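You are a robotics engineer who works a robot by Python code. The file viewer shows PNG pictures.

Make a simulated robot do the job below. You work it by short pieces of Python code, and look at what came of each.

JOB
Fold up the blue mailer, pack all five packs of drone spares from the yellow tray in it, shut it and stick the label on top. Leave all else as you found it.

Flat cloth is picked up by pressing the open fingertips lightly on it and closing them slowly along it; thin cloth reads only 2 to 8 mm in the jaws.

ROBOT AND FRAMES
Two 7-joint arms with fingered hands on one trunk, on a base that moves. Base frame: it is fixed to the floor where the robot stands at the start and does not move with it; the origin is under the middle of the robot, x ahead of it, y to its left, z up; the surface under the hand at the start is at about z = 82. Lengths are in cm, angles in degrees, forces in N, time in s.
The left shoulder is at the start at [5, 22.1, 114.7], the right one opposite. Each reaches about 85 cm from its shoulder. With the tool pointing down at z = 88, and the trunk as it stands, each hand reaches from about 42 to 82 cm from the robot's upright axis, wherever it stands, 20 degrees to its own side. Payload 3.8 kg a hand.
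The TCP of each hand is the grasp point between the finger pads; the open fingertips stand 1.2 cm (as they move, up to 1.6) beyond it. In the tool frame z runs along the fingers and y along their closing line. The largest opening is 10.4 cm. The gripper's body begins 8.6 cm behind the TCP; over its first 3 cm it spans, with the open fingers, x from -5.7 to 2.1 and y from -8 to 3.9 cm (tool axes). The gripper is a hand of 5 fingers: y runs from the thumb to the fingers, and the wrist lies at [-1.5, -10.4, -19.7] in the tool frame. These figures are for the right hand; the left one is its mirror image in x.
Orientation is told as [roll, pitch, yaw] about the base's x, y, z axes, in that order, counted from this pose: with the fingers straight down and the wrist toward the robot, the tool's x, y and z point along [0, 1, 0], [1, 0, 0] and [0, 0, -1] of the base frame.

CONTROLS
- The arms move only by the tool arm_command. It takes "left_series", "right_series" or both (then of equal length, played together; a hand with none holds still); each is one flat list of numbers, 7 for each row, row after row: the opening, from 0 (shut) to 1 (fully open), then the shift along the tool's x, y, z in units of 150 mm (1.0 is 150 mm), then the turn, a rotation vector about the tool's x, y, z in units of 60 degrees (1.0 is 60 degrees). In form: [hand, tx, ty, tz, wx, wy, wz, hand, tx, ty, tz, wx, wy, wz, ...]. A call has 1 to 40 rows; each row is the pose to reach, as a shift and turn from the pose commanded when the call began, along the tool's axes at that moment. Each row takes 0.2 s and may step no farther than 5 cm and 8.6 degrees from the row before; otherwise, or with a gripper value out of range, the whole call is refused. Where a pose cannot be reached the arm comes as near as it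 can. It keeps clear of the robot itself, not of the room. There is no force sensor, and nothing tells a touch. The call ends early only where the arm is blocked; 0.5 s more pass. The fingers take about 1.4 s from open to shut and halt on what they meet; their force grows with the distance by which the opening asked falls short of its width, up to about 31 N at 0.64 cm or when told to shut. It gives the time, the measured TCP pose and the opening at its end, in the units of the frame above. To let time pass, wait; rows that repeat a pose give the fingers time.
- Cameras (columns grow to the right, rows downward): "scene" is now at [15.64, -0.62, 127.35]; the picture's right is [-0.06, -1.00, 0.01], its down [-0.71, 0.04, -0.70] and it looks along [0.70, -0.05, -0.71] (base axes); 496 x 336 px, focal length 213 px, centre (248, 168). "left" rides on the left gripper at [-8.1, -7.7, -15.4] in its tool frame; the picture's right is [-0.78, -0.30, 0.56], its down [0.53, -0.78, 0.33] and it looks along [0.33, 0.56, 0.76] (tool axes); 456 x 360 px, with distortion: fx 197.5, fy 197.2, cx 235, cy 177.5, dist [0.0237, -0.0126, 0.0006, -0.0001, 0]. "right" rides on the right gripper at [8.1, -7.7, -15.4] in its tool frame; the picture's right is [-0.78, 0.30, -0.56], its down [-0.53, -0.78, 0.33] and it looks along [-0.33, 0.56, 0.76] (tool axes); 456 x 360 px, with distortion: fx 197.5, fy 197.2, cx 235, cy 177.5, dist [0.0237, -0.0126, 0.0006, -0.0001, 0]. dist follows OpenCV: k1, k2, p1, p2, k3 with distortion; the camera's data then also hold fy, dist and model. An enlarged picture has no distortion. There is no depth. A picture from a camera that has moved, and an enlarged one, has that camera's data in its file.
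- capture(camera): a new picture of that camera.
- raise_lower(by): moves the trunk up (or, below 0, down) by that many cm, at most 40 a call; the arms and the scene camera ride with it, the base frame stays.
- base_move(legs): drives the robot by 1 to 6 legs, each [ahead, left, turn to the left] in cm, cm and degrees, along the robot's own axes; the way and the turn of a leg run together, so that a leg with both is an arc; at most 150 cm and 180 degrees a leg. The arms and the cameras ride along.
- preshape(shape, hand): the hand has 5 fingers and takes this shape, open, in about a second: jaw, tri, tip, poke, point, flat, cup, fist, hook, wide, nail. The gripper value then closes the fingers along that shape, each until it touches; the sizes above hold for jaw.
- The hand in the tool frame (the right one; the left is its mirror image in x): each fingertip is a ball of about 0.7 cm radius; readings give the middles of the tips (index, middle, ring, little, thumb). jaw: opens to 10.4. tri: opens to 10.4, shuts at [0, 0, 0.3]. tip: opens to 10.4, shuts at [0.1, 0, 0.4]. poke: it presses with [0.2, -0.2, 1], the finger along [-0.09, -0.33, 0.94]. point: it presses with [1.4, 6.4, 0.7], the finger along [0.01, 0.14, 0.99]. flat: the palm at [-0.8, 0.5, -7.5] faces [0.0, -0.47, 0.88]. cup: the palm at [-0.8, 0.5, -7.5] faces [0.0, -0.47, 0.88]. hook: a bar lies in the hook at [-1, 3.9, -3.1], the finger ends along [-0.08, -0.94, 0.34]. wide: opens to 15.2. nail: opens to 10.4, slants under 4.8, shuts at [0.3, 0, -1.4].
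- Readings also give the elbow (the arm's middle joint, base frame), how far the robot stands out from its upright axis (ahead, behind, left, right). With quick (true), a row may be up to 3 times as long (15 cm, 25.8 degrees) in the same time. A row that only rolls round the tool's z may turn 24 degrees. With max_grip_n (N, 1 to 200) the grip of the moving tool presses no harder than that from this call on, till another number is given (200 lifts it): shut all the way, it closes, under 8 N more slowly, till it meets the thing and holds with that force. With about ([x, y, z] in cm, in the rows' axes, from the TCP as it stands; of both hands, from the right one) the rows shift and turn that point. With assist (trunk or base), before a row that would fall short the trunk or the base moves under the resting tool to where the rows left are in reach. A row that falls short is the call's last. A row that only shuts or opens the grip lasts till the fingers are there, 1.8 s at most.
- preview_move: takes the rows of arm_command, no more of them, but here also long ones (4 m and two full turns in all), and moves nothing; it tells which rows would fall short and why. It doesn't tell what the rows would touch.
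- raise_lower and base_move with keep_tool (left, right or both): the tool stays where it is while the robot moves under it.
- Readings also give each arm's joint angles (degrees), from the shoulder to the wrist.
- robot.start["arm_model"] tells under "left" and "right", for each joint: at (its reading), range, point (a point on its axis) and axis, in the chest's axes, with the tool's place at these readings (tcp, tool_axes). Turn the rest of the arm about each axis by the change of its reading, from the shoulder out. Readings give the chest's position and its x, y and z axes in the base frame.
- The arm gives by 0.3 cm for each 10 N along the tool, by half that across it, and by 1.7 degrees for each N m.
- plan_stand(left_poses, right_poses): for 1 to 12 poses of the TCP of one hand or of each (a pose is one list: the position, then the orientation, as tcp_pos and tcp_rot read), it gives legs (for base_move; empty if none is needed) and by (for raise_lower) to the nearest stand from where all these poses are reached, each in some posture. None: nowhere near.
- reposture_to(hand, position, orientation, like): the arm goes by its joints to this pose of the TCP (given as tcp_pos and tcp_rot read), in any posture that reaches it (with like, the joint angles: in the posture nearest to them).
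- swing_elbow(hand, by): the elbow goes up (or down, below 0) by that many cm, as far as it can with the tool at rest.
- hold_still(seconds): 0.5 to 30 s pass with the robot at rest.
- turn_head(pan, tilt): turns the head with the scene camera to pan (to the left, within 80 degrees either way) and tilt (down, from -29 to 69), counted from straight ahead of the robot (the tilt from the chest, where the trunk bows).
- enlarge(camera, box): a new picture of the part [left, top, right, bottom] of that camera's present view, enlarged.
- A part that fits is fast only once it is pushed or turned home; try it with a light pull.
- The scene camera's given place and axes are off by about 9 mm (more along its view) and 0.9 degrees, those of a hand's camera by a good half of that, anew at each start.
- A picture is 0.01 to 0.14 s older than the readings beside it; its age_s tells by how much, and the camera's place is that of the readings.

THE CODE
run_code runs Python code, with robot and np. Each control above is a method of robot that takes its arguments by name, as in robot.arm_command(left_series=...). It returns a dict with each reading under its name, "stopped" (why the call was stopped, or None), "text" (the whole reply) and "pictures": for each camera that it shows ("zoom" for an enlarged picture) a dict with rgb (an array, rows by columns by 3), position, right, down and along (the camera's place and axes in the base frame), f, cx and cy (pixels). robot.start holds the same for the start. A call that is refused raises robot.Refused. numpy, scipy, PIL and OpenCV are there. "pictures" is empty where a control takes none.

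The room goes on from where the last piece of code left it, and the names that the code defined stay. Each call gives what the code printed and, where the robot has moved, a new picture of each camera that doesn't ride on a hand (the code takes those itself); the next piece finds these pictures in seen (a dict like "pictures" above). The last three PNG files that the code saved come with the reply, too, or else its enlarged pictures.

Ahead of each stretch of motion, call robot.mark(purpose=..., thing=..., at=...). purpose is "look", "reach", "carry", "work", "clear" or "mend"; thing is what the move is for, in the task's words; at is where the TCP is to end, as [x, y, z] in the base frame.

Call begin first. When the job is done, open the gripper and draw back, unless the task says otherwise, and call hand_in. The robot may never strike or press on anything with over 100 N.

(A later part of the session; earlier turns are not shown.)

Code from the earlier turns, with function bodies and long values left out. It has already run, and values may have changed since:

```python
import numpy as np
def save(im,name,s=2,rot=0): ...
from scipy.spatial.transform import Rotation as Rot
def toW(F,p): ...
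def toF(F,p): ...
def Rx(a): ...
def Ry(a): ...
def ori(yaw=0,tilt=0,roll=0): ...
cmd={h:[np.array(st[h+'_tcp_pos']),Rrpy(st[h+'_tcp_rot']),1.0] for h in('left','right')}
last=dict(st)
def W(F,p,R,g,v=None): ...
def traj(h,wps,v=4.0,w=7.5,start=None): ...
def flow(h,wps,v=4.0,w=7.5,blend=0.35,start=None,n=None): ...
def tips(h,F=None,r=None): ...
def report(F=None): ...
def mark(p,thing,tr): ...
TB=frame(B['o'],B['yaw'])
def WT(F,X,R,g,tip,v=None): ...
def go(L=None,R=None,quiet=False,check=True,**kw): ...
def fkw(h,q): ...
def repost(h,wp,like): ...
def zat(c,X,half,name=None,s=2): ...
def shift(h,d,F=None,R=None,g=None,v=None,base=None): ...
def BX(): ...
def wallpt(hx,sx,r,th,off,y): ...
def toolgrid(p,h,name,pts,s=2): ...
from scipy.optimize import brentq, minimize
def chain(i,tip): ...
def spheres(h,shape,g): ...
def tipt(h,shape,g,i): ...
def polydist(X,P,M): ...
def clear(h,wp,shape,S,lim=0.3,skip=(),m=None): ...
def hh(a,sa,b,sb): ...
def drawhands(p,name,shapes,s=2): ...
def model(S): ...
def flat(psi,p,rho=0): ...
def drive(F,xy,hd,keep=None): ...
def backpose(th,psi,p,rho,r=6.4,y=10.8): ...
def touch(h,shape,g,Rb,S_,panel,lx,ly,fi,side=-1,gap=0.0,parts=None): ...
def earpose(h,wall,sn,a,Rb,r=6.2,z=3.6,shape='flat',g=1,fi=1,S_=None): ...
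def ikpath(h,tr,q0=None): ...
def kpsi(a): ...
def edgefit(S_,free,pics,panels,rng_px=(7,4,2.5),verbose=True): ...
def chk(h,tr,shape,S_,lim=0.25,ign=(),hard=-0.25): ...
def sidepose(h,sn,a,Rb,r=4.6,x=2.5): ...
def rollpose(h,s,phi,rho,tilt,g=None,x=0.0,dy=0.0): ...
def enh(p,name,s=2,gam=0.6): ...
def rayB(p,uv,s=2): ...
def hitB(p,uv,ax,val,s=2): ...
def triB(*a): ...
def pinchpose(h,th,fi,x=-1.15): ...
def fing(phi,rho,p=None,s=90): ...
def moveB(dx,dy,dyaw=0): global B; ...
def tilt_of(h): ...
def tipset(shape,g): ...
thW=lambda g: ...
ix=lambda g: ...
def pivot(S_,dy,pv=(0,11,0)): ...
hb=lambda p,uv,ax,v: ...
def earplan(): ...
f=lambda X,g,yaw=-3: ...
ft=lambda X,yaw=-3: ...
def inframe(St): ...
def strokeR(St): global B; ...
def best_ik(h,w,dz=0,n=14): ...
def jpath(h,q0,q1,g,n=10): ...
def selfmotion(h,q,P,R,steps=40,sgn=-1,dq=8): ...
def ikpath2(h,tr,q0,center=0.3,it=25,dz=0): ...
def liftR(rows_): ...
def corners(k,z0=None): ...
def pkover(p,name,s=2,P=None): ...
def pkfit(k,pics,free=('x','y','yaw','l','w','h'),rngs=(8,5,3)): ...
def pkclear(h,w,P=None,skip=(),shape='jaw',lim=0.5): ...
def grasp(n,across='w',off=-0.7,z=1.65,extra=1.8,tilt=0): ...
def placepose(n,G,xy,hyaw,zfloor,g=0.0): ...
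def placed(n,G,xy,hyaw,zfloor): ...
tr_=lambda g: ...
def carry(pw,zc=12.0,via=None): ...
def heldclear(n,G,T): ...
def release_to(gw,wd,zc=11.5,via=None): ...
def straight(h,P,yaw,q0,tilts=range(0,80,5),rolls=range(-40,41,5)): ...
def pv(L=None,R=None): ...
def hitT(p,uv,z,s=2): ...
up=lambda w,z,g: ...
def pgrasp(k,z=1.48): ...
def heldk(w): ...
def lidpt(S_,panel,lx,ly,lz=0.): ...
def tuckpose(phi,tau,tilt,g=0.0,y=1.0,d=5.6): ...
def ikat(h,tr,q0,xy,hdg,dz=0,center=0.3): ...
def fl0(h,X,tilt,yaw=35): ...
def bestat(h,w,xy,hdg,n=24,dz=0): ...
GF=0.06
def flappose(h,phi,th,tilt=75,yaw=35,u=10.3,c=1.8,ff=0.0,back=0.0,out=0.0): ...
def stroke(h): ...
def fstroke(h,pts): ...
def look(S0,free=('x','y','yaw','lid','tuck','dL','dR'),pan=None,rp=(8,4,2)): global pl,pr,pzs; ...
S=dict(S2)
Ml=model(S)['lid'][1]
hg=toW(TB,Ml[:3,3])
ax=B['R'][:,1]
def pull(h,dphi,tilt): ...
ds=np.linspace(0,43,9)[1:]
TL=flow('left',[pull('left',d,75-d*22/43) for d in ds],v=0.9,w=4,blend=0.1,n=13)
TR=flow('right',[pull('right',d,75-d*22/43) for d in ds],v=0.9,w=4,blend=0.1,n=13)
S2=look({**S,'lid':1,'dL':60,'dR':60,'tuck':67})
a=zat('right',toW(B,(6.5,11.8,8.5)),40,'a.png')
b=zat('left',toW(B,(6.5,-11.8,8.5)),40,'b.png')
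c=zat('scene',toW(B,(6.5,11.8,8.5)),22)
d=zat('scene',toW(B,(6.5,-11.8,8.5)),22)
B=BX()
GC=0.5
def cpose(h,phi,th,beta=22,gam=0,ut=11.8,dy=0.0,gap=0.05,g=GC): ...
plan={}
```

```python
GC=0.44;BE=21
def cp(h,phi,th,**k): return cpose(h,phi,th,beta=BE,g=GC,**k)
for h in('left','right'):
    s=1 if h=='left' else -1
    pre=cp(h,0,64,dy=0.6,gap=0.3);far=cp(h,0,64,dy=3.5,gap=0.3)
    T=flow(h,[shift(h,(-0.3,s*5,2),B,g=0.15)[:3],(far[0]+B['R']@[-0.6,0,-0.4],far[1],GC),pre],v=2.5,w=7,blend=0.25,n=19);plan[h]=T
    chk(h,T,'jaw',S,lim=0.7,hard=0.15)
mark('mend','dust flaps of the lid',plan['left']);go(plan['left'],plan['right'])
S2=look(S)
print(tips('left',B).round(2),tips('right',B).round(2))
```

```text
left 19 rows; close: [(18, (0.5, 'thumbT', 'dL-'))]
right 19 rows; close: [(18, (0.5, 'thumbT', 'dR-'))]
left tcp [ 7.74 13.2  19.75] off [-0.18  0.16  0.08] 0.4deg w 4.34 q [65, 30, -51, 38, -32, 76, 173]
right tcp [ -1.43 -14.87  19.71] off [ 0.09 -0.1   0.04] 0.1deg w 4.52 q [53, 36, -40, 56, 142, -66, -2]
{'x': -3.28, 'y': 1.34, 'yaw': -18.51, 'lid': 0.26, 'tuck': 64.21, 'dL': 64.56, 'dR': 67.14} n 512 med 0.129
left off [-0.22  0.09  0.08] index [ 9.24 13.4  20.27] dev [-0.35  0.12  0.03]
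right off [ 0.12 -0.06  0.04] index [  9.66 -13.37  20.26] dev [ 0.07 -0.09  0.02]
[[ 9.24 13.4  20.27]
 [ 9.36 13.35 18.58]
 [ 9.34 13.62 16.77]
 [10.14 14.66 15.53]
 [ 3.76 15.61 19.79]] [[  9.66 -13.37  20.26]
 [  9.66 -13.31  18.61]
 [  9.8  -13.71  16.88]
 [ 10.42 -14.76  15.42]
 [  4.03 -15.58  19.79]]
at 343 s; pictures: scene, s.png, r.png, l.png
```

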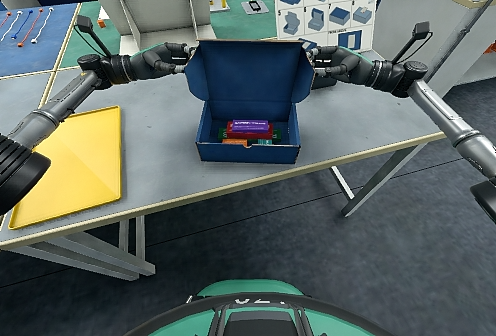

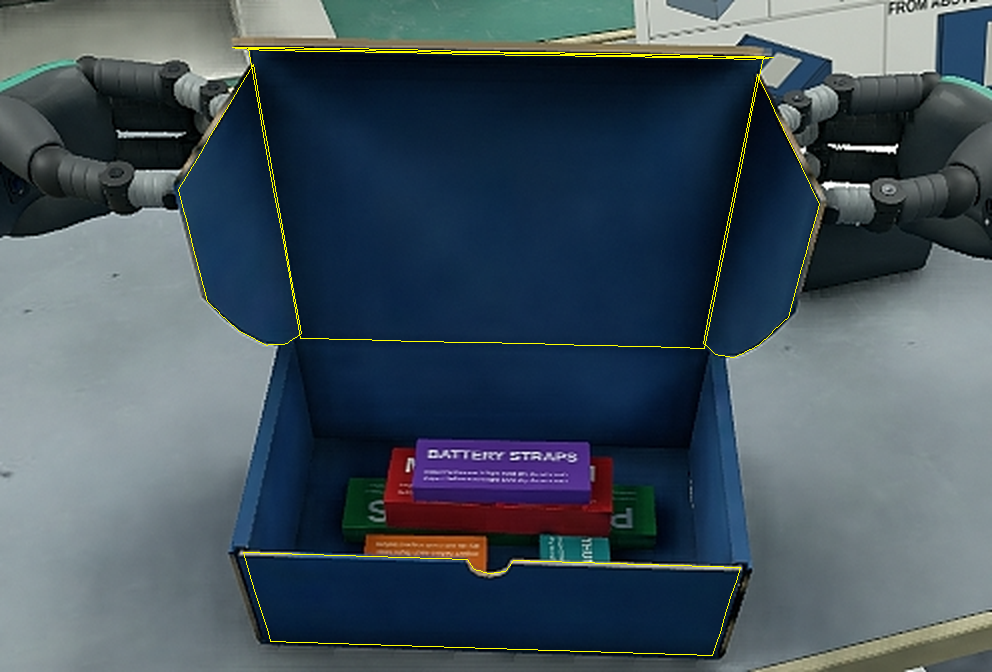

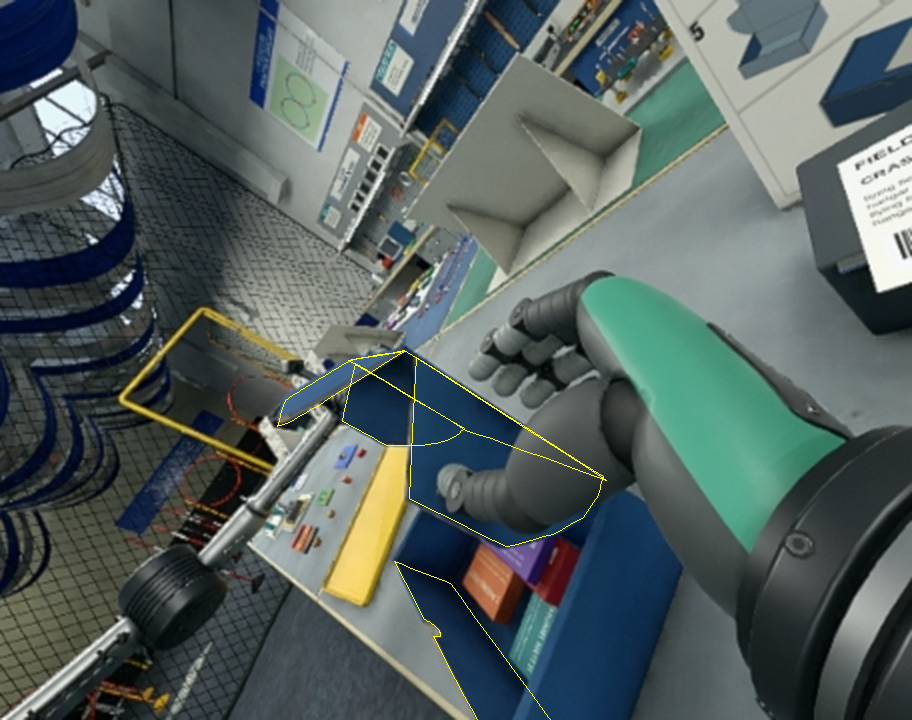

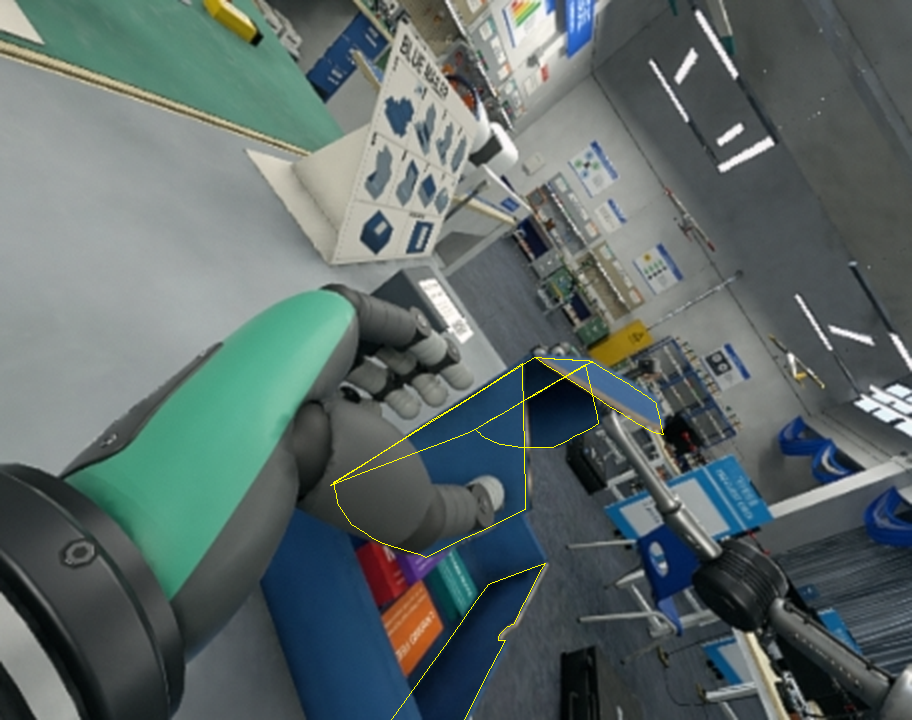

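```python
for h in('left','right'):
    plan[h]=flow(h,[cp(h,0.5,80,gap=0.3,dy=-0.1),cp(h,2,96,gap=0.2,dy=-0.2)],v=0.7,blend=0.1,n=7)
mark('work','dust flaps of the lid',plan['left']);go(plan['left'],plan['right'])
S2=look({**S,'dL':95,'dR':95,'lid':1})
print(tips('left',B)[[0,1,4]].round(2),tips('right',B)[[0,1,4]].round(2))
```

```text
left tcp [ 6.15  9.85 19.53] off [-0.13  0.05 -0.08] 0.3deg w 4.65 q [62, 31, -51, 46, -32, 70, 172]
right tcp [ -0.79 -11.37  19.51] off [ 0.06 -0.17 -0.1 ] 0.5deg w 4.59 q [52, 34, -39, 60, 140, -61, -3]
{'x': -3.35, 'y': 1.28, 'yaw': -18.56, 'lid': 2.2, 'tuck': 63.75, 'dL': 94.04, 'dR': 95.54} n 524 med 0.134
left off [-0.14  0.   -0.08] index [ 8.94  9.68 20.18] dev [-0.11 -0.01 -0.09]
right off [ 0.11 -0.14 -0.1 ] index [ 9.11 -9.83 20.15] dev [ 0.05 -0.14 -0.12]
[[ 8.94  9.68 20.18]
 [ 8.97  9.66 18.46]
 [ 3.34 11.88 19.39]] [[  9.11  -9.83  20.15]
 [  9.17  -9.77  18.5 ]
 [  3.43 -12.18  19.42]]
at 345 s; pictures: scene, s.png, r.png, l.png
```

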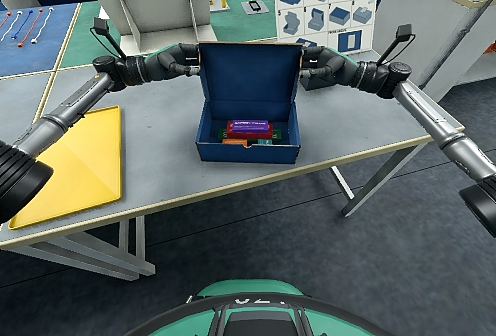

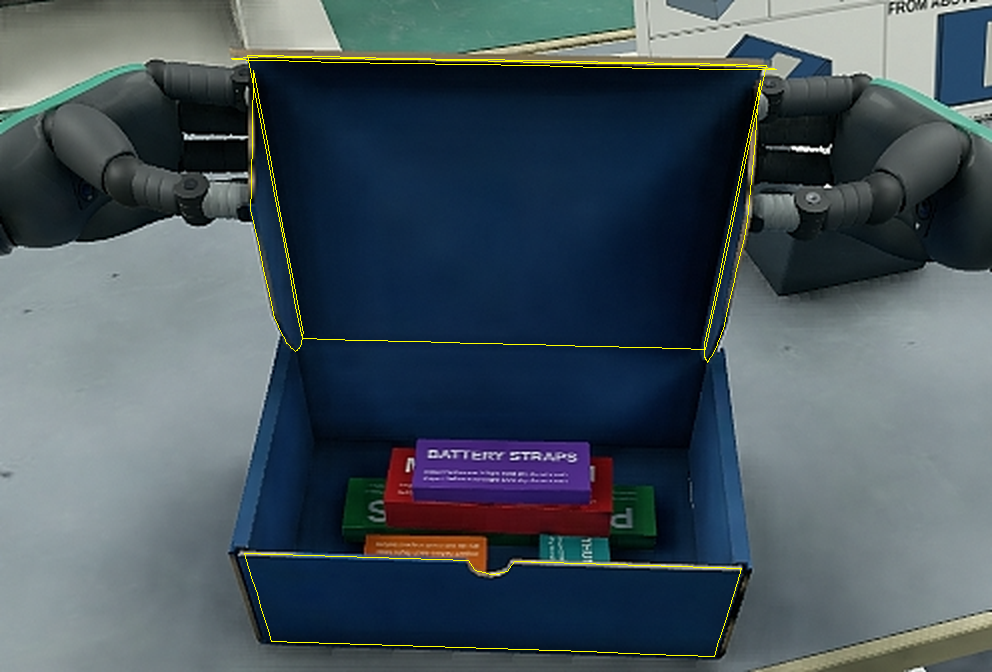

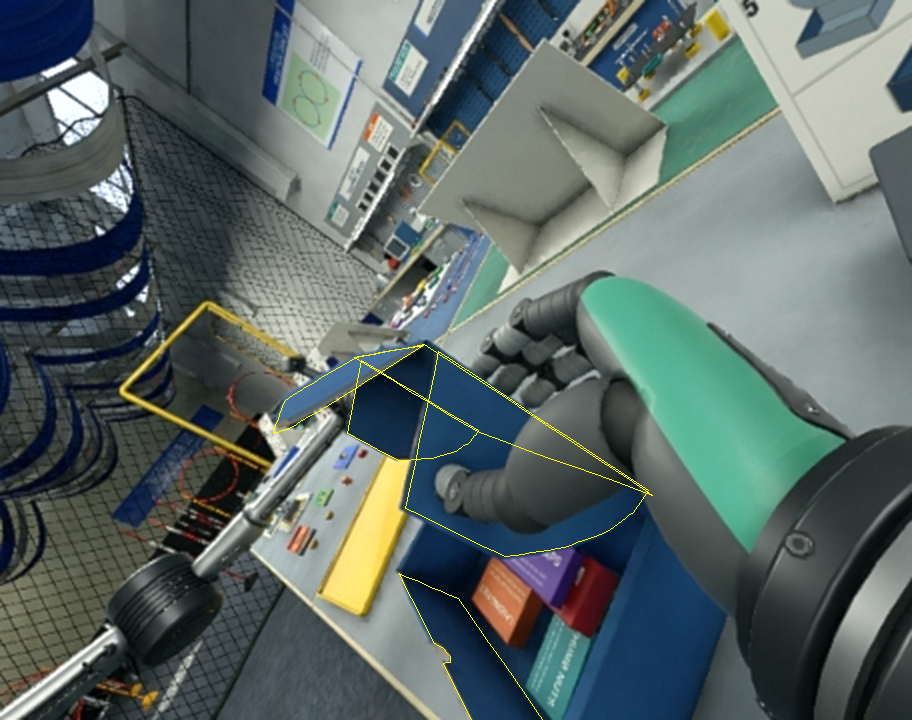

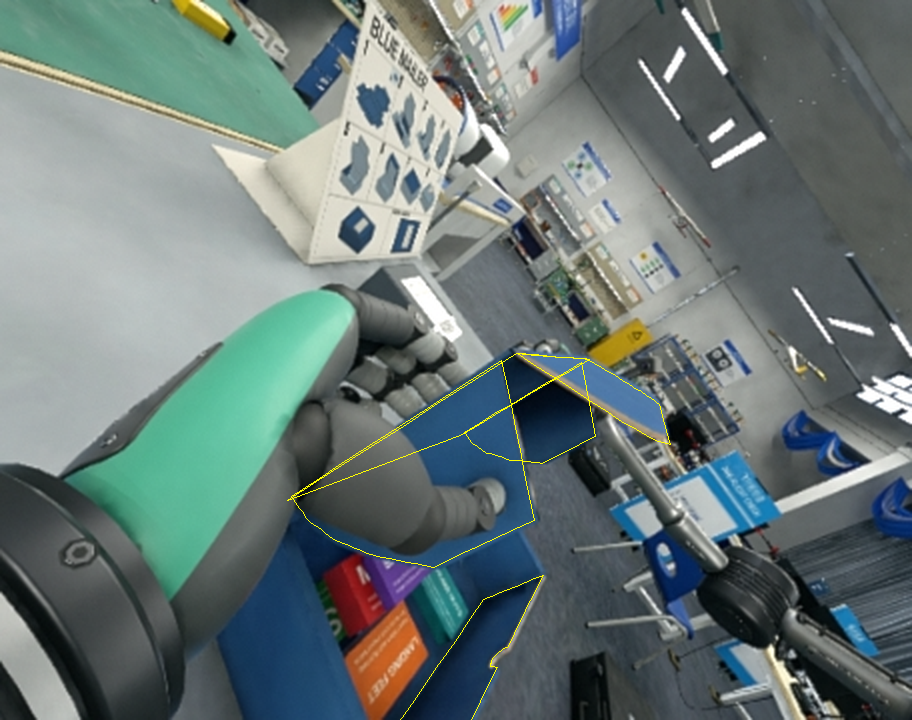

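```python
for h in('left','right'):
    plan[h]=flow(h,[cp(h,p,96,gap=0.1,dy=-0.2) for p in(8,16,24,31)],v=1.0,w=4,blend=0.1,n=9)
mark('work','lid of the mailer',plan['left']);go(plan['left'],plan['right'],quiet=True)
S2=look({**S2,'lid':30})
print(tips('left',B)[[0,1,4]].round(2),tips('right',B)[[0,1,4]].round(2))
```

```text
{'x': -3.51, 'y': 1.48, 'yaw': -18.01, 'lid': 30.44, 'tuck': 61.91, 'dL': 96.9, 'dR': 96.79} n 472 med 0.131
left off [-0.21  0.1  -0.02] index [ 2.47  9.75 18.86] dev [-0.38  0.08 -0.16]
right off [ 0.09 -0.05  0.04] index [ 2.9  -9.67 19.02] dev [ 0.04  0.01 -0.  ]
[[ 2.47  9.75 18.86]
 [ 3.25  9.87 17.35]
 [-1.61 11.87 15.9 ]] [[  2.9   -9.67  19.02]
 [  3.77  -9.7   17.6 ]
 [ -1.63 -11.96  15.65]]
at 347 s; pictures: scene, s.png, r.png, l.png
```

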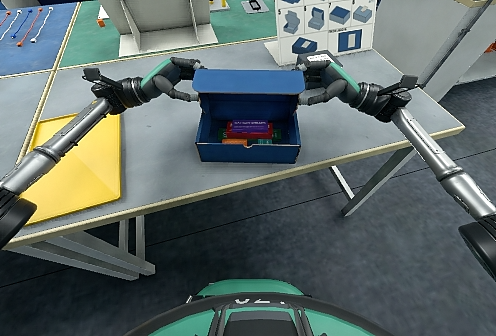

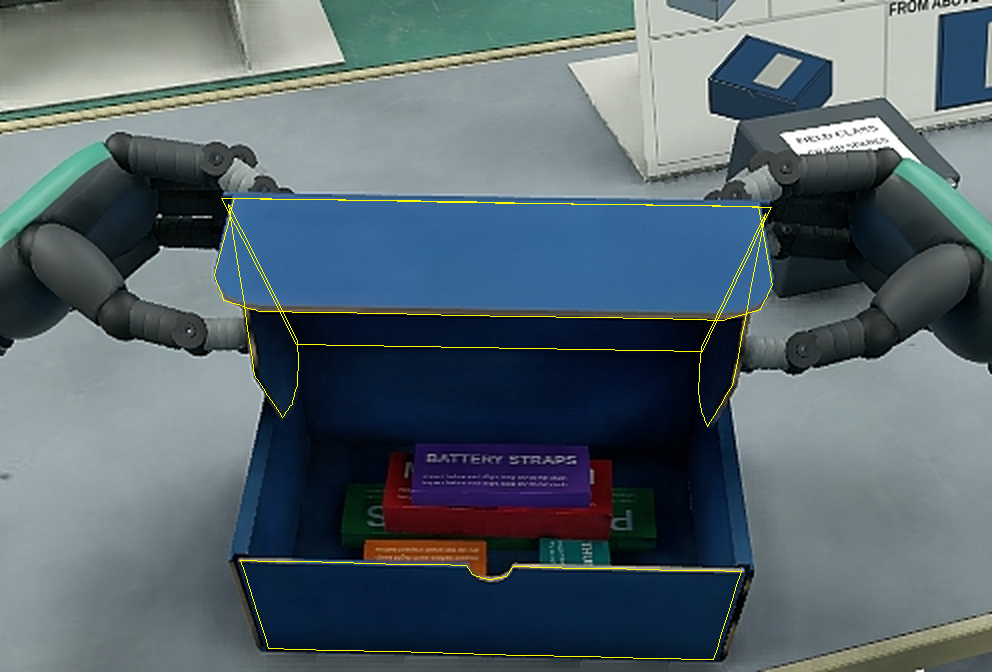

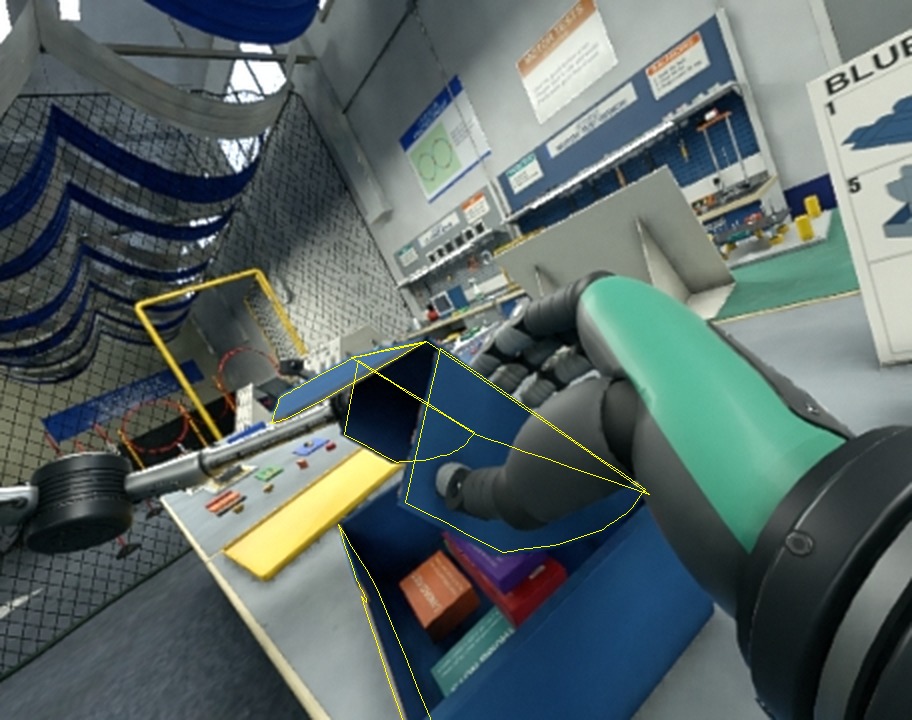

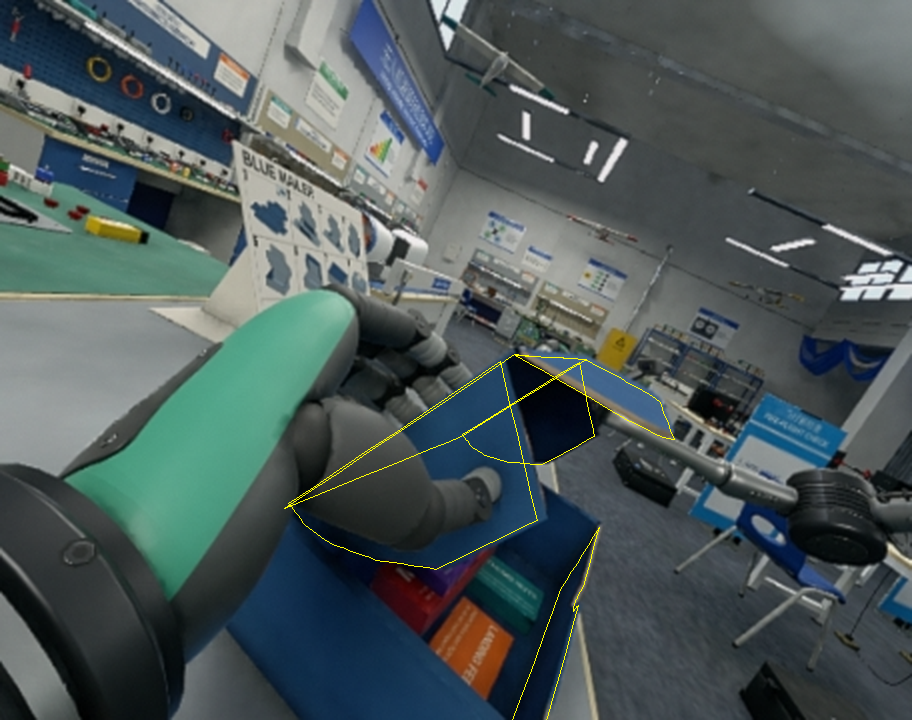

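```python
for h in('left','right'):
    plan[h]=flow(h,[cp(h,p,96,gap=0.1,dy=-0.15) for p in(37,43,49,55)],v=1.0,w=4,blend=0.1,n=8)
go(plan['left'],plan['right'])
S2=look({**S2,'lid':55})
print(tips('left',B)[[0,1,4]].round(2),tips('right',B)[[0,1,4]].round(2))
```

```text
left tcp [-2.17 12.74 13.44] off [-0.23  0.11  0.12] 0.2deg w 4.07 q [42, 35, -38, 61, -27, 76, 114]
right tcp [-8.96 -8.53 13.33] off [ 0.14 -0.08  0.01] 0.1deg w 4.6 q [30, 30, -22, 71, 140, -70, -61]
{'x': -3.54, 'y': 1.48, 'yaw': -17.96, 'lid': 54.33, 'tuck': 61.59, 'dL': 86.51, 'dR': 84.95} n 490 med 0.099
left off [-0.26  0.03  0.12] index [-1.58  9.73 15.75] dev [-0.36  0.   -0.08]
right off [ 0.16 -0.04  0.01] index [-1.09 -9.7  15.78] dev [ 0.13  0.03 -0.05]
[[-1.58  9.73 15.75]
 [-0.26  9.84 14.69]
 [-4.21 11.83 11.4 ]] [[ -1.09  -9.7   15.78]
 [  0.28  -9.74  14.85]
 [ -3.85 -12.    10.86]]
at 349 s; pictures: scene, s.png, r.png, l.png
```

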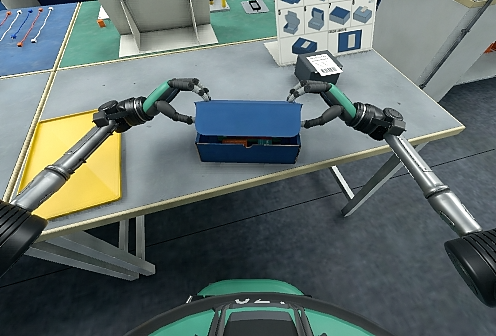

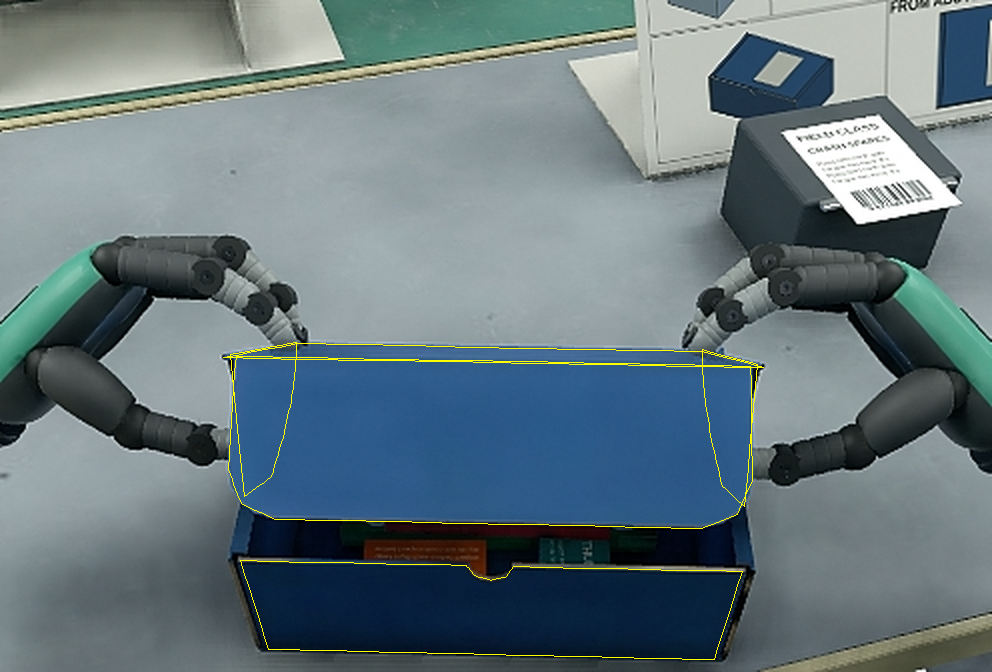

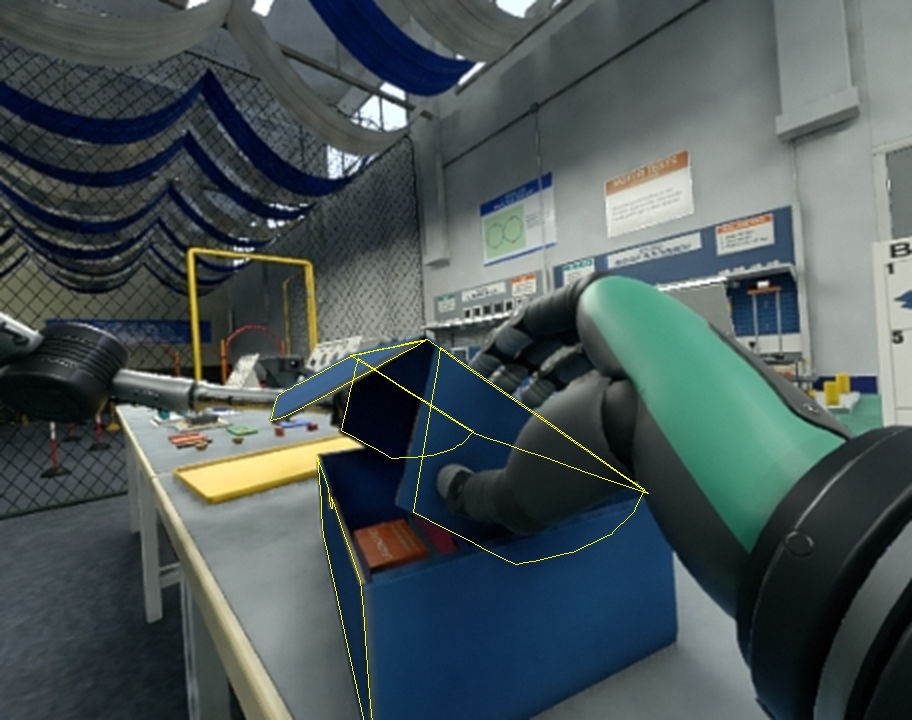

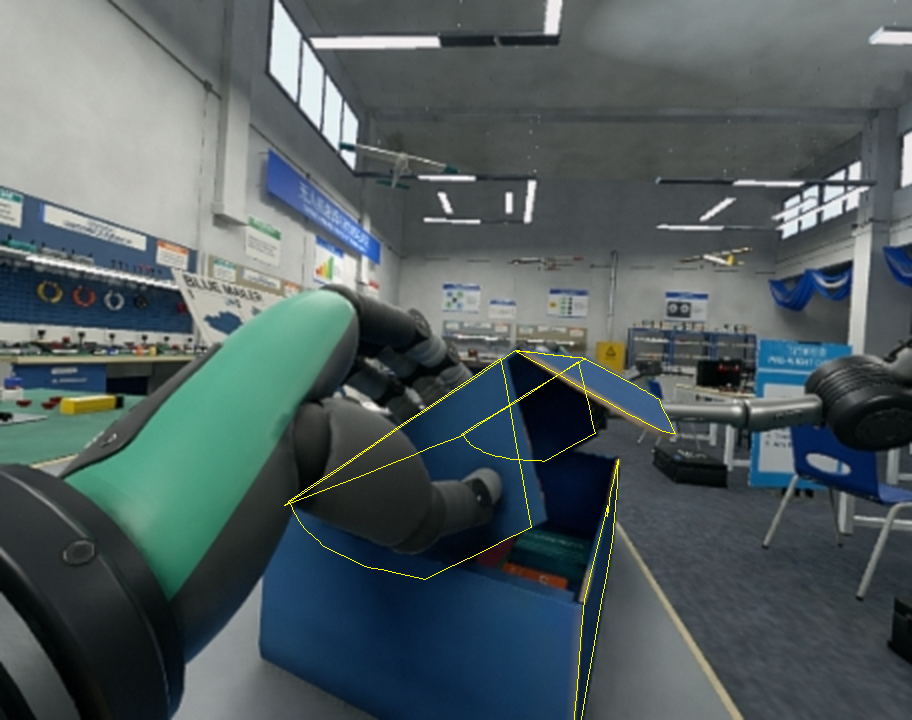

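```python
S.update(x=-3.52,y=1.46,yaw=-18.0,lid=54.3,tuck=62,dL=89,dR=89);B=BX()
GT=0.40
def tpose(phi,tau,y=-4.5,d=4.2,e=2.5,g=GT,ffw=0.0,tilt_off=0.0):
    """thumb on the tuck's outer face; orientation such that at tau=105 the fingers lie on the lid"""
    S_={**S,'lid':phi,'tuck':105};Xt=lidpt(S_,'tuck',d,y,-0.86)
    tt=tipt('left','jaw',g,4);tf=tipt('left','jaw',g,1)
    def f(tl):
        R=ori(0,tl);X=Xt+R@(tf-tt);M=model(S_)['lid'][1];return ((toF(TB,toW(B,X))-M[:3,3])@M[:3,2])+0.78
    tl=brentq(f,phi-75,phi-5)
    Xt=lidpt({**S_,'tuck':tau},'tuck',d,y,-0.86+ffw)
    return WT(B,Xt,ori(0,tl+tilt_off),g,tt)[:3],tl
for ph,ta in[(48,62),(48,85),(50,105),(62,105),(71,105)]:
    w,tl=tpose(ph,ta);print(ph,ta,round(tl,1),toF(B,w[0]).round(1),clear('left',w,'jaw',{**S,'lid':ph,'tuck':ta},lim=0.45))
for yaw,tilt in[(90,20),(85,35),(75,25),(70,40),(60,25)]:
    w=touch('right','jaw',0.06,ori(yaw,tilt),S,'K',5.6,-4.5,0,side=-1)[:3]
    print(yaw,tilt,toF(B,w[0]).round(1),clear('right',w,'jaw',{**S,'lid':40},lim=0.5),ikpath2('right',traj('right',[w],v=4,w=12),last['right_joint angles'],center=0.1)[-1])
```

```text
48 62 21.9 [-5.1 -4.5 19.5] [(0.0, 'thumbT', 'tuck-')]
48 85 21.9 [-4.6 -4.5 17.9] [(-0.0, 'thumbT', 'tuck-'), (0.2, 'indexT', 'lid-'), (0.2, 'middleT', 'lid-'), (0.4, 'ringT', 'lid-')]
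50 105 23.9 [-3.9 -4.5 16.3] [(0.0, 'indexT', 'lid-'), (-0.0, 'middleT', 'lid-'), (0.0, 'thumbT', 'tuck-'), (0.3, 'ringT', 'lid-')]
62 105 35.9 [-5.4 -4.5 13.6] [(0.0, 'indexT', 'lid-'), (0.0, 'middleT', 'lid-'), (-0.0, 'thumbT', 'tuck-'), (0.3, 'ringT', 'lid-')]
71 105 44.9 [-6.1 -4.5 11.4] [(0.0, 'indexT', 'lid-'), (0.0, 'middleT', 'lid-'), (-0.0, 'thumbT', 'tuck-'), (0.3, 'ringT', 'lid-')]
90 20 [ 9.9 -5.6  5.7] [(0.0, 'index2', 'K-'), (0.0, 'index2', 'lid-'), (0.2, 'indexT', 'K-'), (0.2, 'thumb1', 'K-'), (0.2, 'thumb1', 'lid-'), (0.4, 'index1', 'lid-'), (0.4, 'thumb2', 'K-'), (0.5, 'index1', 'K-')] (0.1, 9, [76, 3, -31, 11, 89, -80, -96])
85 35 [10.3 -5.6  5.4] [(-0.0, 'thumb0', 'K-'), (0.0, 'thumb0', 'dR+'), (-0.0, 'thumb0', 'lid-'), (-0.0, 'thumb1', 'K-'), (0.0, 'thumb1', 'lid-'), (0.2, 'thumb0', 'eKR+'), (0.3, 'thumb0', 'iR-'), (0.3, 'thumb0', 'pR-'), (0.3, 'thumb0', 'sR+'), (0.5, 'thumb1', 'dR+')] (0.5, 14, [68, 5, -17, 16, 91, -80, -100])
75 25 [10.7 -5.7  5.6] [(-0.2, 'thumb1', 'K-'), (-0.2, 'thumb1', 'lid-'), (0.3, 'thumb0', 'lid-'), (0.4, 'thumb1', 'dR+'), (0.5, 'thumb2', 'K-')] (0.0, 36, [57, 13, -28, 47, 88, -67, -74])
70 40 [11.8 -5.7  5.3] [(-0.5, 'thumb0', 'K-'), (-0.5, 'thumb0', 'lid-'), (-0.4, 'thumb0', 'dR+'), (-0.3, 'thumb0', 'eKR+'), (-0.1, 'thumb0', 'sR+'), (-0.0, 'thumb0', 'iR-'), (-0.0, 'thumb0', 'pR-'), (0.0, 'thumb1', 'K-'), (0.3, 'thumb1', 'lid-')] (0.0, 32, [50, 9, -14, 45, 93, -65, -86])
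60 25 [11.7 -5.7  5.6] [(-0.4, 'thumb1', 'K-'), (-0.4, 'thumb1', 'lid-'), (0.1, 'thumb0', 'lid-'), (0.2, 'cam', 'dR-')] (0.0, 40, [49, 17, -29, 63, 78, -54, -55])
at 349 s; pictures: none, as the robot has not moved
```

```python
res=[]
for ys in(-8.5,-10):
  for yaw in(60,70,80):
    for tilt in(10,25,40):
      for roll in(-20,0,15):
        w=touch('right','jaw',0.06,ori(yaw,tilt,roll),S,'K',5.8,ys,0,side=-1,parts=('index','middle'))[:3]
        c=clear('right',w,'jaw',{**S,'lid':40},lim=1.0)
        oth=[k for k in c if not k[1].startswith(('index','middle'))]
        fin=[k for k in c if k[0]<0.1]
        mo=oth[0][0] if oth else 1.0
        if mo>0.3:
            o=ikpath2('right',traj('right',[w],v=5,w=15),last['right_joint angles'],center=0.1)[-1]
            res.append((o[1],ys,yaw,tilt,roll,mo,fin,o[2]))
for r_ in sorted(res,key=lambda x:-x[0])[:14]:print(r_)
```

```text
(45, -10, 80, 25, -20, 0.4, [(-0.4, 'index2', 'K-'), (-0.4, 'index2', 'lid-'), (-0.2, 'index1', 'lid-')], [46, 22, -23, 65, 88, -66, -89])
(38, -10, 80, 40, -20, 0.7, [(-0.5, 'index2', 'K-'), (-0.5, 'index2', 'lid-'), (-0.3, 'index1', 'lid-'), (-0.0, 'index0', 'dR+'), (-0.0, 'index0', 'lid-')], [47, 15, -11, 49, 96, -75, -107])
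at 349 s; pictures: none, as the robot has not moved
```

```python
def stoppose(yaw,tilt,roll,ys,z,g=0.06,S_=None):
    S_=S_ or {**S,'lid':45};m={k:v for k,v in model(S_).items() if k in('K','lid','sR','pR','dR')}
    nm,C_,r=spheres('right','jaw',g)
    def at(x): return WT(B,(x,ys,z),ori(yaw,tilt,roll),g,tipt('right','jaw',g,0))[:3]
    def dist(w,dx=np.zeros(3)):
        X=toF(TB,w[0]+B['R']@dx+C_@w[1].T);return np.min([polydist(X,P,M)[0]-r for P,M in m.values()],0)
    x=14.
    for k in range(25):
        d=dist(at(x)).min()
        if d<0.01:break
        x-=d
    w=at(x);d=dist(w);i=d.argmin();n=np.array([dist(w,0.05*e)[i]-d[i] for e in np.eye(3)])/0.05
    oth=min((round(float(d[j]),1),nm[j]) for j in range(len(nm)) if not nm[j].startswith(('index','middle')))
    return w,nm[i],n.round(2),toF(B,w[0]+w[1]@C_[i]).round(1),oth
for ys in(-9.5,):
  for yaw in(65,75,85):
    for tilt in(15,30,45):
      for roll in(-20,0):
        w,pt,n,X,oth=stoppose(yaw,tilt,roll,ys,6.0)
        if oth[0]>0.25:
            o=ikpath2('right',traj('right',[w],v=5,w=15),last['right_joint angles'],center=0.1)[-1]
            print(yaw,tilt,roll,pt,n,X,oth,o)
```

```text
75 30 -20 index2 [0.99 0.   0.19] [ 9.2 -9.1  8. ] (0.3, 'thumb2') (0.0, 43, [43, 20, -18, 66, 88, -63, -90])
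75 45 -20 index2 [0.99 0.   0.16] [ 9.2 -9.7  8. ] (0.7, 'thumb2') (0.0, 36, [45, 13, -7, 50, 97, -73, -109])
85 15 -20 index2 [1.   0.   0.07] [ 9.2 -8.7  7.9] (0.5, 'thumb1') (0.0, 47, [53, 24, -33, 64, 84, -66, -83])
85 30 -20 index2 [0.99 0.   0.19] [ 9.2 -9.3  8. ] (0.9, 'thumb2') (0.0, 41, [52, 18, -20, 51, 93, -73, -102])
85 30 0 index2 [0.95 0.   0.35] [ 9.2 -9.3  8.1] (0.3, 'thumb2') (0.0, 25, [65, 13, -23, 27, 93, -82, -94])
85 45 -20 index2 [0.99 0.   0.16] [ 9.2 -9.8  8. ] (1.3, 'thumb2') (0.0, 15, [64, 10, -7, 17, 95, -86, -125])
85 45 0 index2 [0.96 0.   0.32] [ 9.2 -9.9  8.1] (0.3, 'thumb2') (1.6, 17, [63, 11, -10, 19, 97, -88, -104])
at 349 s; pictures: none, as the robot has not moved
```

```python
wS,pt,n,X,oth=stoppose(80,30,-20,-9.2,5.5);print(pt,n,X,oth)
def rel(h,dphi,dy):
    s=1 if h=='left' else -1;return cp(h,55-dphi,96,gap=0.3,dy=dy)
wS0=(wS[0]+B['R']@[0.6,0,0],wS[1],0.06)
TR=flow('right',[rel('right',3,1.0),rel('right',6,4.5),(toW(B,(7.5,-16.5,12)),Rot.from_matrix([cmd['right'][1],wS[1]]).mean([0.3,0.7]).as_matrix(),0.2),(wS[0]+B['R']@[1.6,-2.5,1.5],wS[1],0.06),wS0],v=2.2,w=7,blend=0.15)
wL=W(B,(-10.5,-3,25),ori(-5,18),GT)[:3]
TL=flow('left',[rel('left',3,1.0),rel('left',6,4.5),W(B,(-6,15,23),ori(-50,30,10),GT)[:3],wL],v=3,w=7,blend=0.15)
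n_=max(len(TL),len(TR));print(len(TL),len(TR))
for ph in(30,42,52):
    chk('left',TL[4:],'jaw',{**S,'lid':ph},lim=0.5,hard=-9);chk('right',TR[4:],'jaw',{**S,'lid':ph},lim=0.5,hard=-9)
print([toF(B,w[0]).round(1).tolist() for w in TL[:5]],[toF(B,w[0]).round(1).tolist() for w in TR[:5]])
K=[tpose(ph,ta,y=-8.8)[0] for ph,ta in[(48,62),(50,105),(62,105),(71,105)]]
print(pv(TL+K));print(pv(None,TR))
print(ikpath2('left',TL[2::3]+K,last['left_joint angles'],center=0.1));print([hh(w,'jaw',wS,'jaw') for w in K])
```

```text
index1 [0.72 0.   0.7 ] [ 8.9 -9.1  8.6] (0.6, 'thumb2')
20 16
left 16 rows; close: []
right 12 rows; close: [(11, (0.3, 'palm', 'dR-'))]
left 16 rows; close: []
right 12 rows; close: [(11, (0.5, 'index1', 'K-'))]
left 16 rows; close: []
right 12 rows; close: [(11, (0.5, 'index1', 'K-'))]
[[-1.9, 12.0, 13.8], [-1.6, 14.5, 14.4], [-1.9, 15.7, 15.2], [-2.3, 15.7, 16.1], [-2.8, 15.6, 16.9]] [[-2.1, -11.8, 13.7], [-1.7, -13.6, 14.2], [-1.3, -15.7, 14.5], [-0.1, -15.9, 14.1], [1.1, -16.0, 13.8]]
left hand would fall short: row 16, 17, 18, 19, 20, 21, 22, 23, 24 (row 16: joint 5, 7 at its end (1 is at the shoulder); short by 1.0 cm and 3.0 degrees; another posture of the arm reaches the last p
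every row is in reach
[(0.0, 43, [47, 46, -47, 65, -18, 72, 116]), (0.0, 55, [50, 62, -53, 89, -21, 51, 112]), (0.0, 35, [60, 75, -62, 109, -33, 32, 117]), (0.0, 17, [77, 82, -74, 126, -79, 23, 155]), (0.1, 0, [22, 8, -9, 138, -153, 89, 172]), (21.2, 0, [24, -5, -32, 142, -164, 99, 172]), (43.1, 0, [5, -18, -44, 138, -164, 80, 172]), (42.6, 0, [-4, -23, -41, 136, -164, 71, 172]), (45.5, 0, [-58, -23, -54, 137, -164, 39, 150]), (25.0, 0, [-43, -23, -32, 117, -154, 6, 95])]
[(9.5, 'indexT', 'palm'), (7.0, 'indexT', 'palm'), (8.0, 'indexT', 'palm'), (8.8, 'indexT', 'palm')]
at 349 s; pictures: scene
```

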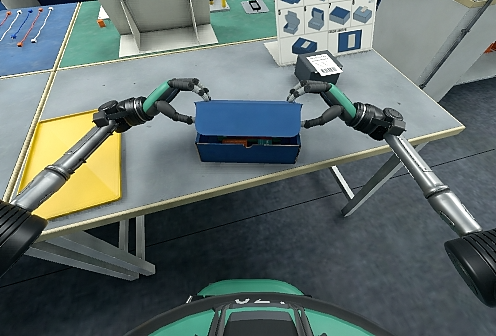

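```python
wS,pt,n,X,oth=stoppose(80,30,-20,-9.2,6.0);print(pt,n,X,oth)
print(best_ik('left',wL,0,20)); print(best_ik('left',K[1],0,20)); print(best_ik('left',K[3],0,20))
import itertools
good=[]
for (p,R_) in [((-6,15,21),(-35,55,0)),((-6,15,21),(-30,50,10)),((-6,16,21),(-40,62,0)),((-5,15,21),(-25,62,0)),((-6,15,22),(-35,45,0)),((-5,16,21),(-30,65,10))]:
    T=flow('left',[rel('left',3,1.0),rel('left',6,4.5),W(B,p,ori(*R_),GT)[:3],wL],v=3,w=7,blend=0.15)
    print(p,R_,len(T),pv(T+K)[:110]);print('   ',[o[2] for o in ikpath2('left',T[8::3],last['left_joint angles'],center=0.1)])
```

```text
index2 [0.99 0.   0.19] [ 9.2 -8.9  8. ] (0.5, 'thumb2')
[(14, [124, 28, -105, 130, -127, 80, -77]), (14, [112, 30, -95, 130, 48, -88, 97]), (6, [32, -10, -40, 130, 158, 108, -159])]
[(25, [118, 6, -118, 111, -139, 78, -61]), (23, [40, 1, -55, 111, -20, -92, 50])]
[(29, [19, 6, -60, 111, -56, -69, 62])]
(-6, 15, 21) (-35, 55, 0) 19 left hand would fall short: row 15 (row 15: joint 4 at its end (1 is at the shoulder); short by 1.9 cm and 5.0
    [[8, 66, -17, 116, -20, 19, 95], [1, 72, -13, 135, -19, -11, 84], [42, 54, -45, 144, 13, -64, 58], [75, 28, -67, 132, 26, -103, 73]]
(-6, 15, 21) (-30, 50, 10) 20 left hand would fall short: row 15, 16, 17 (row 15: joint 4 at its end (1 is at the shoulder); short by 0.8 cm
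    [[17, 70, -25, 115, -24, 20, 100], [4, 76, -16, 132, -22, -7, 86], [36, 65, -43, 144, 8, -51, 57], [63, 33, -59, 138, 17, -96, 62]]
(-6, 16, 21) (-40, 62, 0) 20 left hand would fall short: row 15, 16, 17 (row 15: joint 4 at its end (1 is at the shoulder); short by 0.7 cm
    [[5, 60, -12, 112, -18, 27, 88], [-7, 62, -5, 131, -19, 0, 78], [33, 62, -40, 144, 8, -49, 62], [62, 33, -59, 138, 17, -96, 64]]
(-5, 15, 21) (-25, 62, 0) 21 left hand would fall short: row 16, 17, 18 (row 16: joint 4 at its end (1 is at the shoulder); short by 0.9 cm
    [[8, 60, -16, 112, -18, 21, 93], [-6, 54, -7, 128, -21, 0, 76], [14, 60, -29, 142, -12, -39, 68], [44, 35, -48, 142, 5, -86, 53], [72, 22, -64, 130, 24, -108, 70]]
(-6, 15, 22) (-35, 45, 0) 19 every row is in reach
    [[24, 75, -32, 116, -24, 18, 108], [46, 86, -54, 135, -3, -13, 83], [61, 60, -59, 143, 22, -63, 64], [89, 32, -77, 132, 35, -97, 82]]
(-5, 16, 21) (-30, 65, 10) 22 left hand would fall short: row 17, 18, 19, 20 (row 17: joint 4 at its end (1 is at the shoulder); short by 1.
    [[9, 58, -16, 109, -20, 29, 89], [-5, 53, -4, 123, -22, 12, 70], [5, 62, -20, 139, -19, -25, 68], [38, 44, -44, 144, 3, -72, 51], [65, 23, -59, 132, 17, -107, 63]]
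at 349 s; pictures: scene
```

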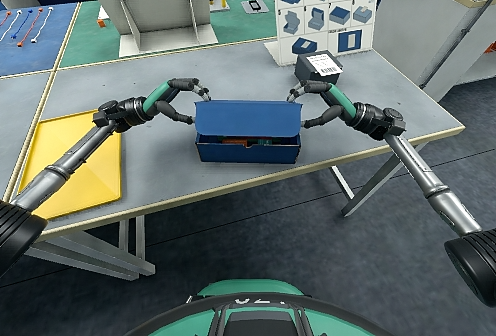

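```python
wL=W(B,(-4.5,-6,25),ori(-3,22),GT)[:3]
for via in [[((0,16,21),(-35,50,0)),((0,7,25.5),(-15,35,0))],[((-1,16,21),(-35,55,0)),((0,7,25.5),(-15,40,0))],[((1,16,22),(-30,50,5))]]:
    T=flow('left',[rel('left',3,1.0),rel('left',6,4.5)]+[W(B,p,ori(*R_),GT)[:3] for p,R_ in via]+[wL],v=3,w=7,blend=0.15)
    print(via,len(T),pv(T+K)[:110]);print('   ',[o[2] for o in ikpath2('left',T[8::2]+K,last['left_joint angles'],center=0.1)])
    for ph in(30,50):chk('left',T[3:],'jaw',{**S,'lid':ph},lim=0.8,hard=-9)
```

```text
[((0, 16, 21), (-35, 50, 0)), ((0, 7, 25.5), (-15, 35, 0))] 21 every row is in reach
    [[30, 65, -34, 106, -26, 23, 106], [33, 72, -40, 116, -22, 5, 96], [66, 74, -72, 126, 0, -21, 81], [75, 60, -72, 129, 18, -52, 69], [78, 44, -72, 127, 21, -74, 70], [86, 30, -78, 122, 25, -88, 77], [96, 22, -85, 117, 34, -92, 86], [95, 15, -93, 113, 29, -93, 96], [88, 15, -94, 111, 20, -92, 95], [69, 15, -91, 113, -10, -96, 89], [44, 14, -80, 111, -40, -86, 78]]
left 18 rows; close: [(10, (-0.6, 'thumbT', 'tuck+')), (11, (0.3, 'thumbT', 'tuck-'))]
left 18 rows; close: []
[((-1, 16, 21), (-35, 55, 0)), ((0, 7, 25.5), (-15, 40, 0))] 21 every row is in reach
    [[22, 63, -27, 107, -23, 24, 100], [17, 66, -24, 117, -20, 8, 88], [40, 71, -48, 127, -11, -19, 82], [59, 58, -59, 131, 9, -50, 66], [66, 42, -62, 129, 13, -75, 64], [76, 28, -70, 123, 18, -91, 71], [89, 21, -79, 117, 29, -95, 81], [91, 15, -90, 113, 26, -95, 92], [86, 15, -92, 111, 18, -93, 92], [67, 15, -89, 113, -12, -96, 87], [42, 14, -79, 111, -41, -85, 77]]
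left 18 rows; close: [(10, (-0.4, 'thumb2', 'tuck+')), (11, (0.1, 'thumbT', 'tuck-'))]
left 18 rows; close: []
[((1, 16, 22), (-30, 50, 5))] 21 every row is in reach
    [[32, 66, -36, 106, -28, 22, 107], [39, 72, -46, 115, -23, 3, 98], [58, 74, -66, 124, -12, -19, 85], [67, 64, -70, 131, 7, -44, 70], [70, 47, -69, 130, 14, -69, 68], [79, 31, -73, 124, 20, -88, 73], [92, 22, -82, 117, 31, -94, 84], [93, 15, -92, 113, 27, -94, 94], [87, 15, -93, 111, 19, -92, 93], [68, 15, -90, 113, -11, -96, 88], [43, 14, -79, 111, -41, -86, 78]]
left 18 rows; close: [(10, (0.8, 'thumbT', 'dL-')), (11, (-1.0, 'thumb2', 'tuck-')), (12, (-0.8, 'thumb2', 'tuck-')), (13, (-0.7, 'thumbT', 'tuck-')), (14, (-0.1, 'thumbT', 'tuck-')), (15, (0.4, 'thumbT', 'tuck-'))]
left 18 rows; close: []
at 349 s; pictures: scene
```

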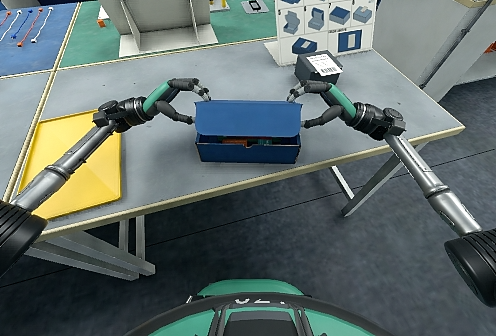

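```python
TL=flow('left',[rel('left',3,1.0),rel('left',6,4.5),W(B,(0,16,22.8),ori(-35,48),GT)[:3],W(B,(0,7,26),ori(-15,35),GT)[:3],wL],v=3,w=7,blend=0.15)
wS0=(wS[0]+B['R']@[0.7,0,0],wS[1],0.06)
TR=flow('right',[rel('right',3,1.0),rel('right',6,4.5),(toW(B,(7.5,-16.5,12)),Rot.from_matrix([cmd['right'][1],wS[1]]).mean([0.3,0.7]).as_matrix(),0.2),(wS[0]+B['R']@[1.6,-2.5,1.5],wS[1],0.06),wS0],v=2.2,w=7,blend=0.15,n=len(TL))
chk('left',TL[4:],'jaw',{**S,'lid':33},lim=0.8,hard=0);chk('right',TR[5:],'jaw',{**S,'lid':33},lim=0.5,hard=0)
print(pv(TL+K))
mark('reach','tuck of the lid',TL);go(TL,TR)
PAN5={'F':None,'lid':[1,2,3],'tuck':None}
S2=look({**S,'lid':48},free=('x','y','yaw','lid','tuck'),pan=PAN5)
```

```text
left 17 rows; close: [(9, (0.5, 'thumbT', 'tuck-'))]
right 16 rows; close: []
every row is in reach
left tcp [-9.74 -2.74 25.09] off [-0.09  0.12  0.09] 0.3deg w 4.32 q [118, 21, -104, 117, 47, -80, 100]
right tcp [  3.81 -11.93   5.97] off [ 0.01 -0.11 -0.08] 0.4deg w 0.62 q [53, 25, -36, 56, 107, -61, -98]
{'x': -3.4, 'y': 1.87, 'yaw': -17.89, 'lid': 52.59, 'tuck': 34.8} n 239 med 0.066
left off [-0.12  0.08  0.09] index [-1.9  -6.65 25.71] dev [-0.08  0.09 -0.  ]
right off [ 0.04 -0.11 -0.08] index [10.68 -9.31  6.05] dev [ 0.04 -0.11  0.05]
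at 355 s; pictures: scene, s.png, r.png, l.png
```

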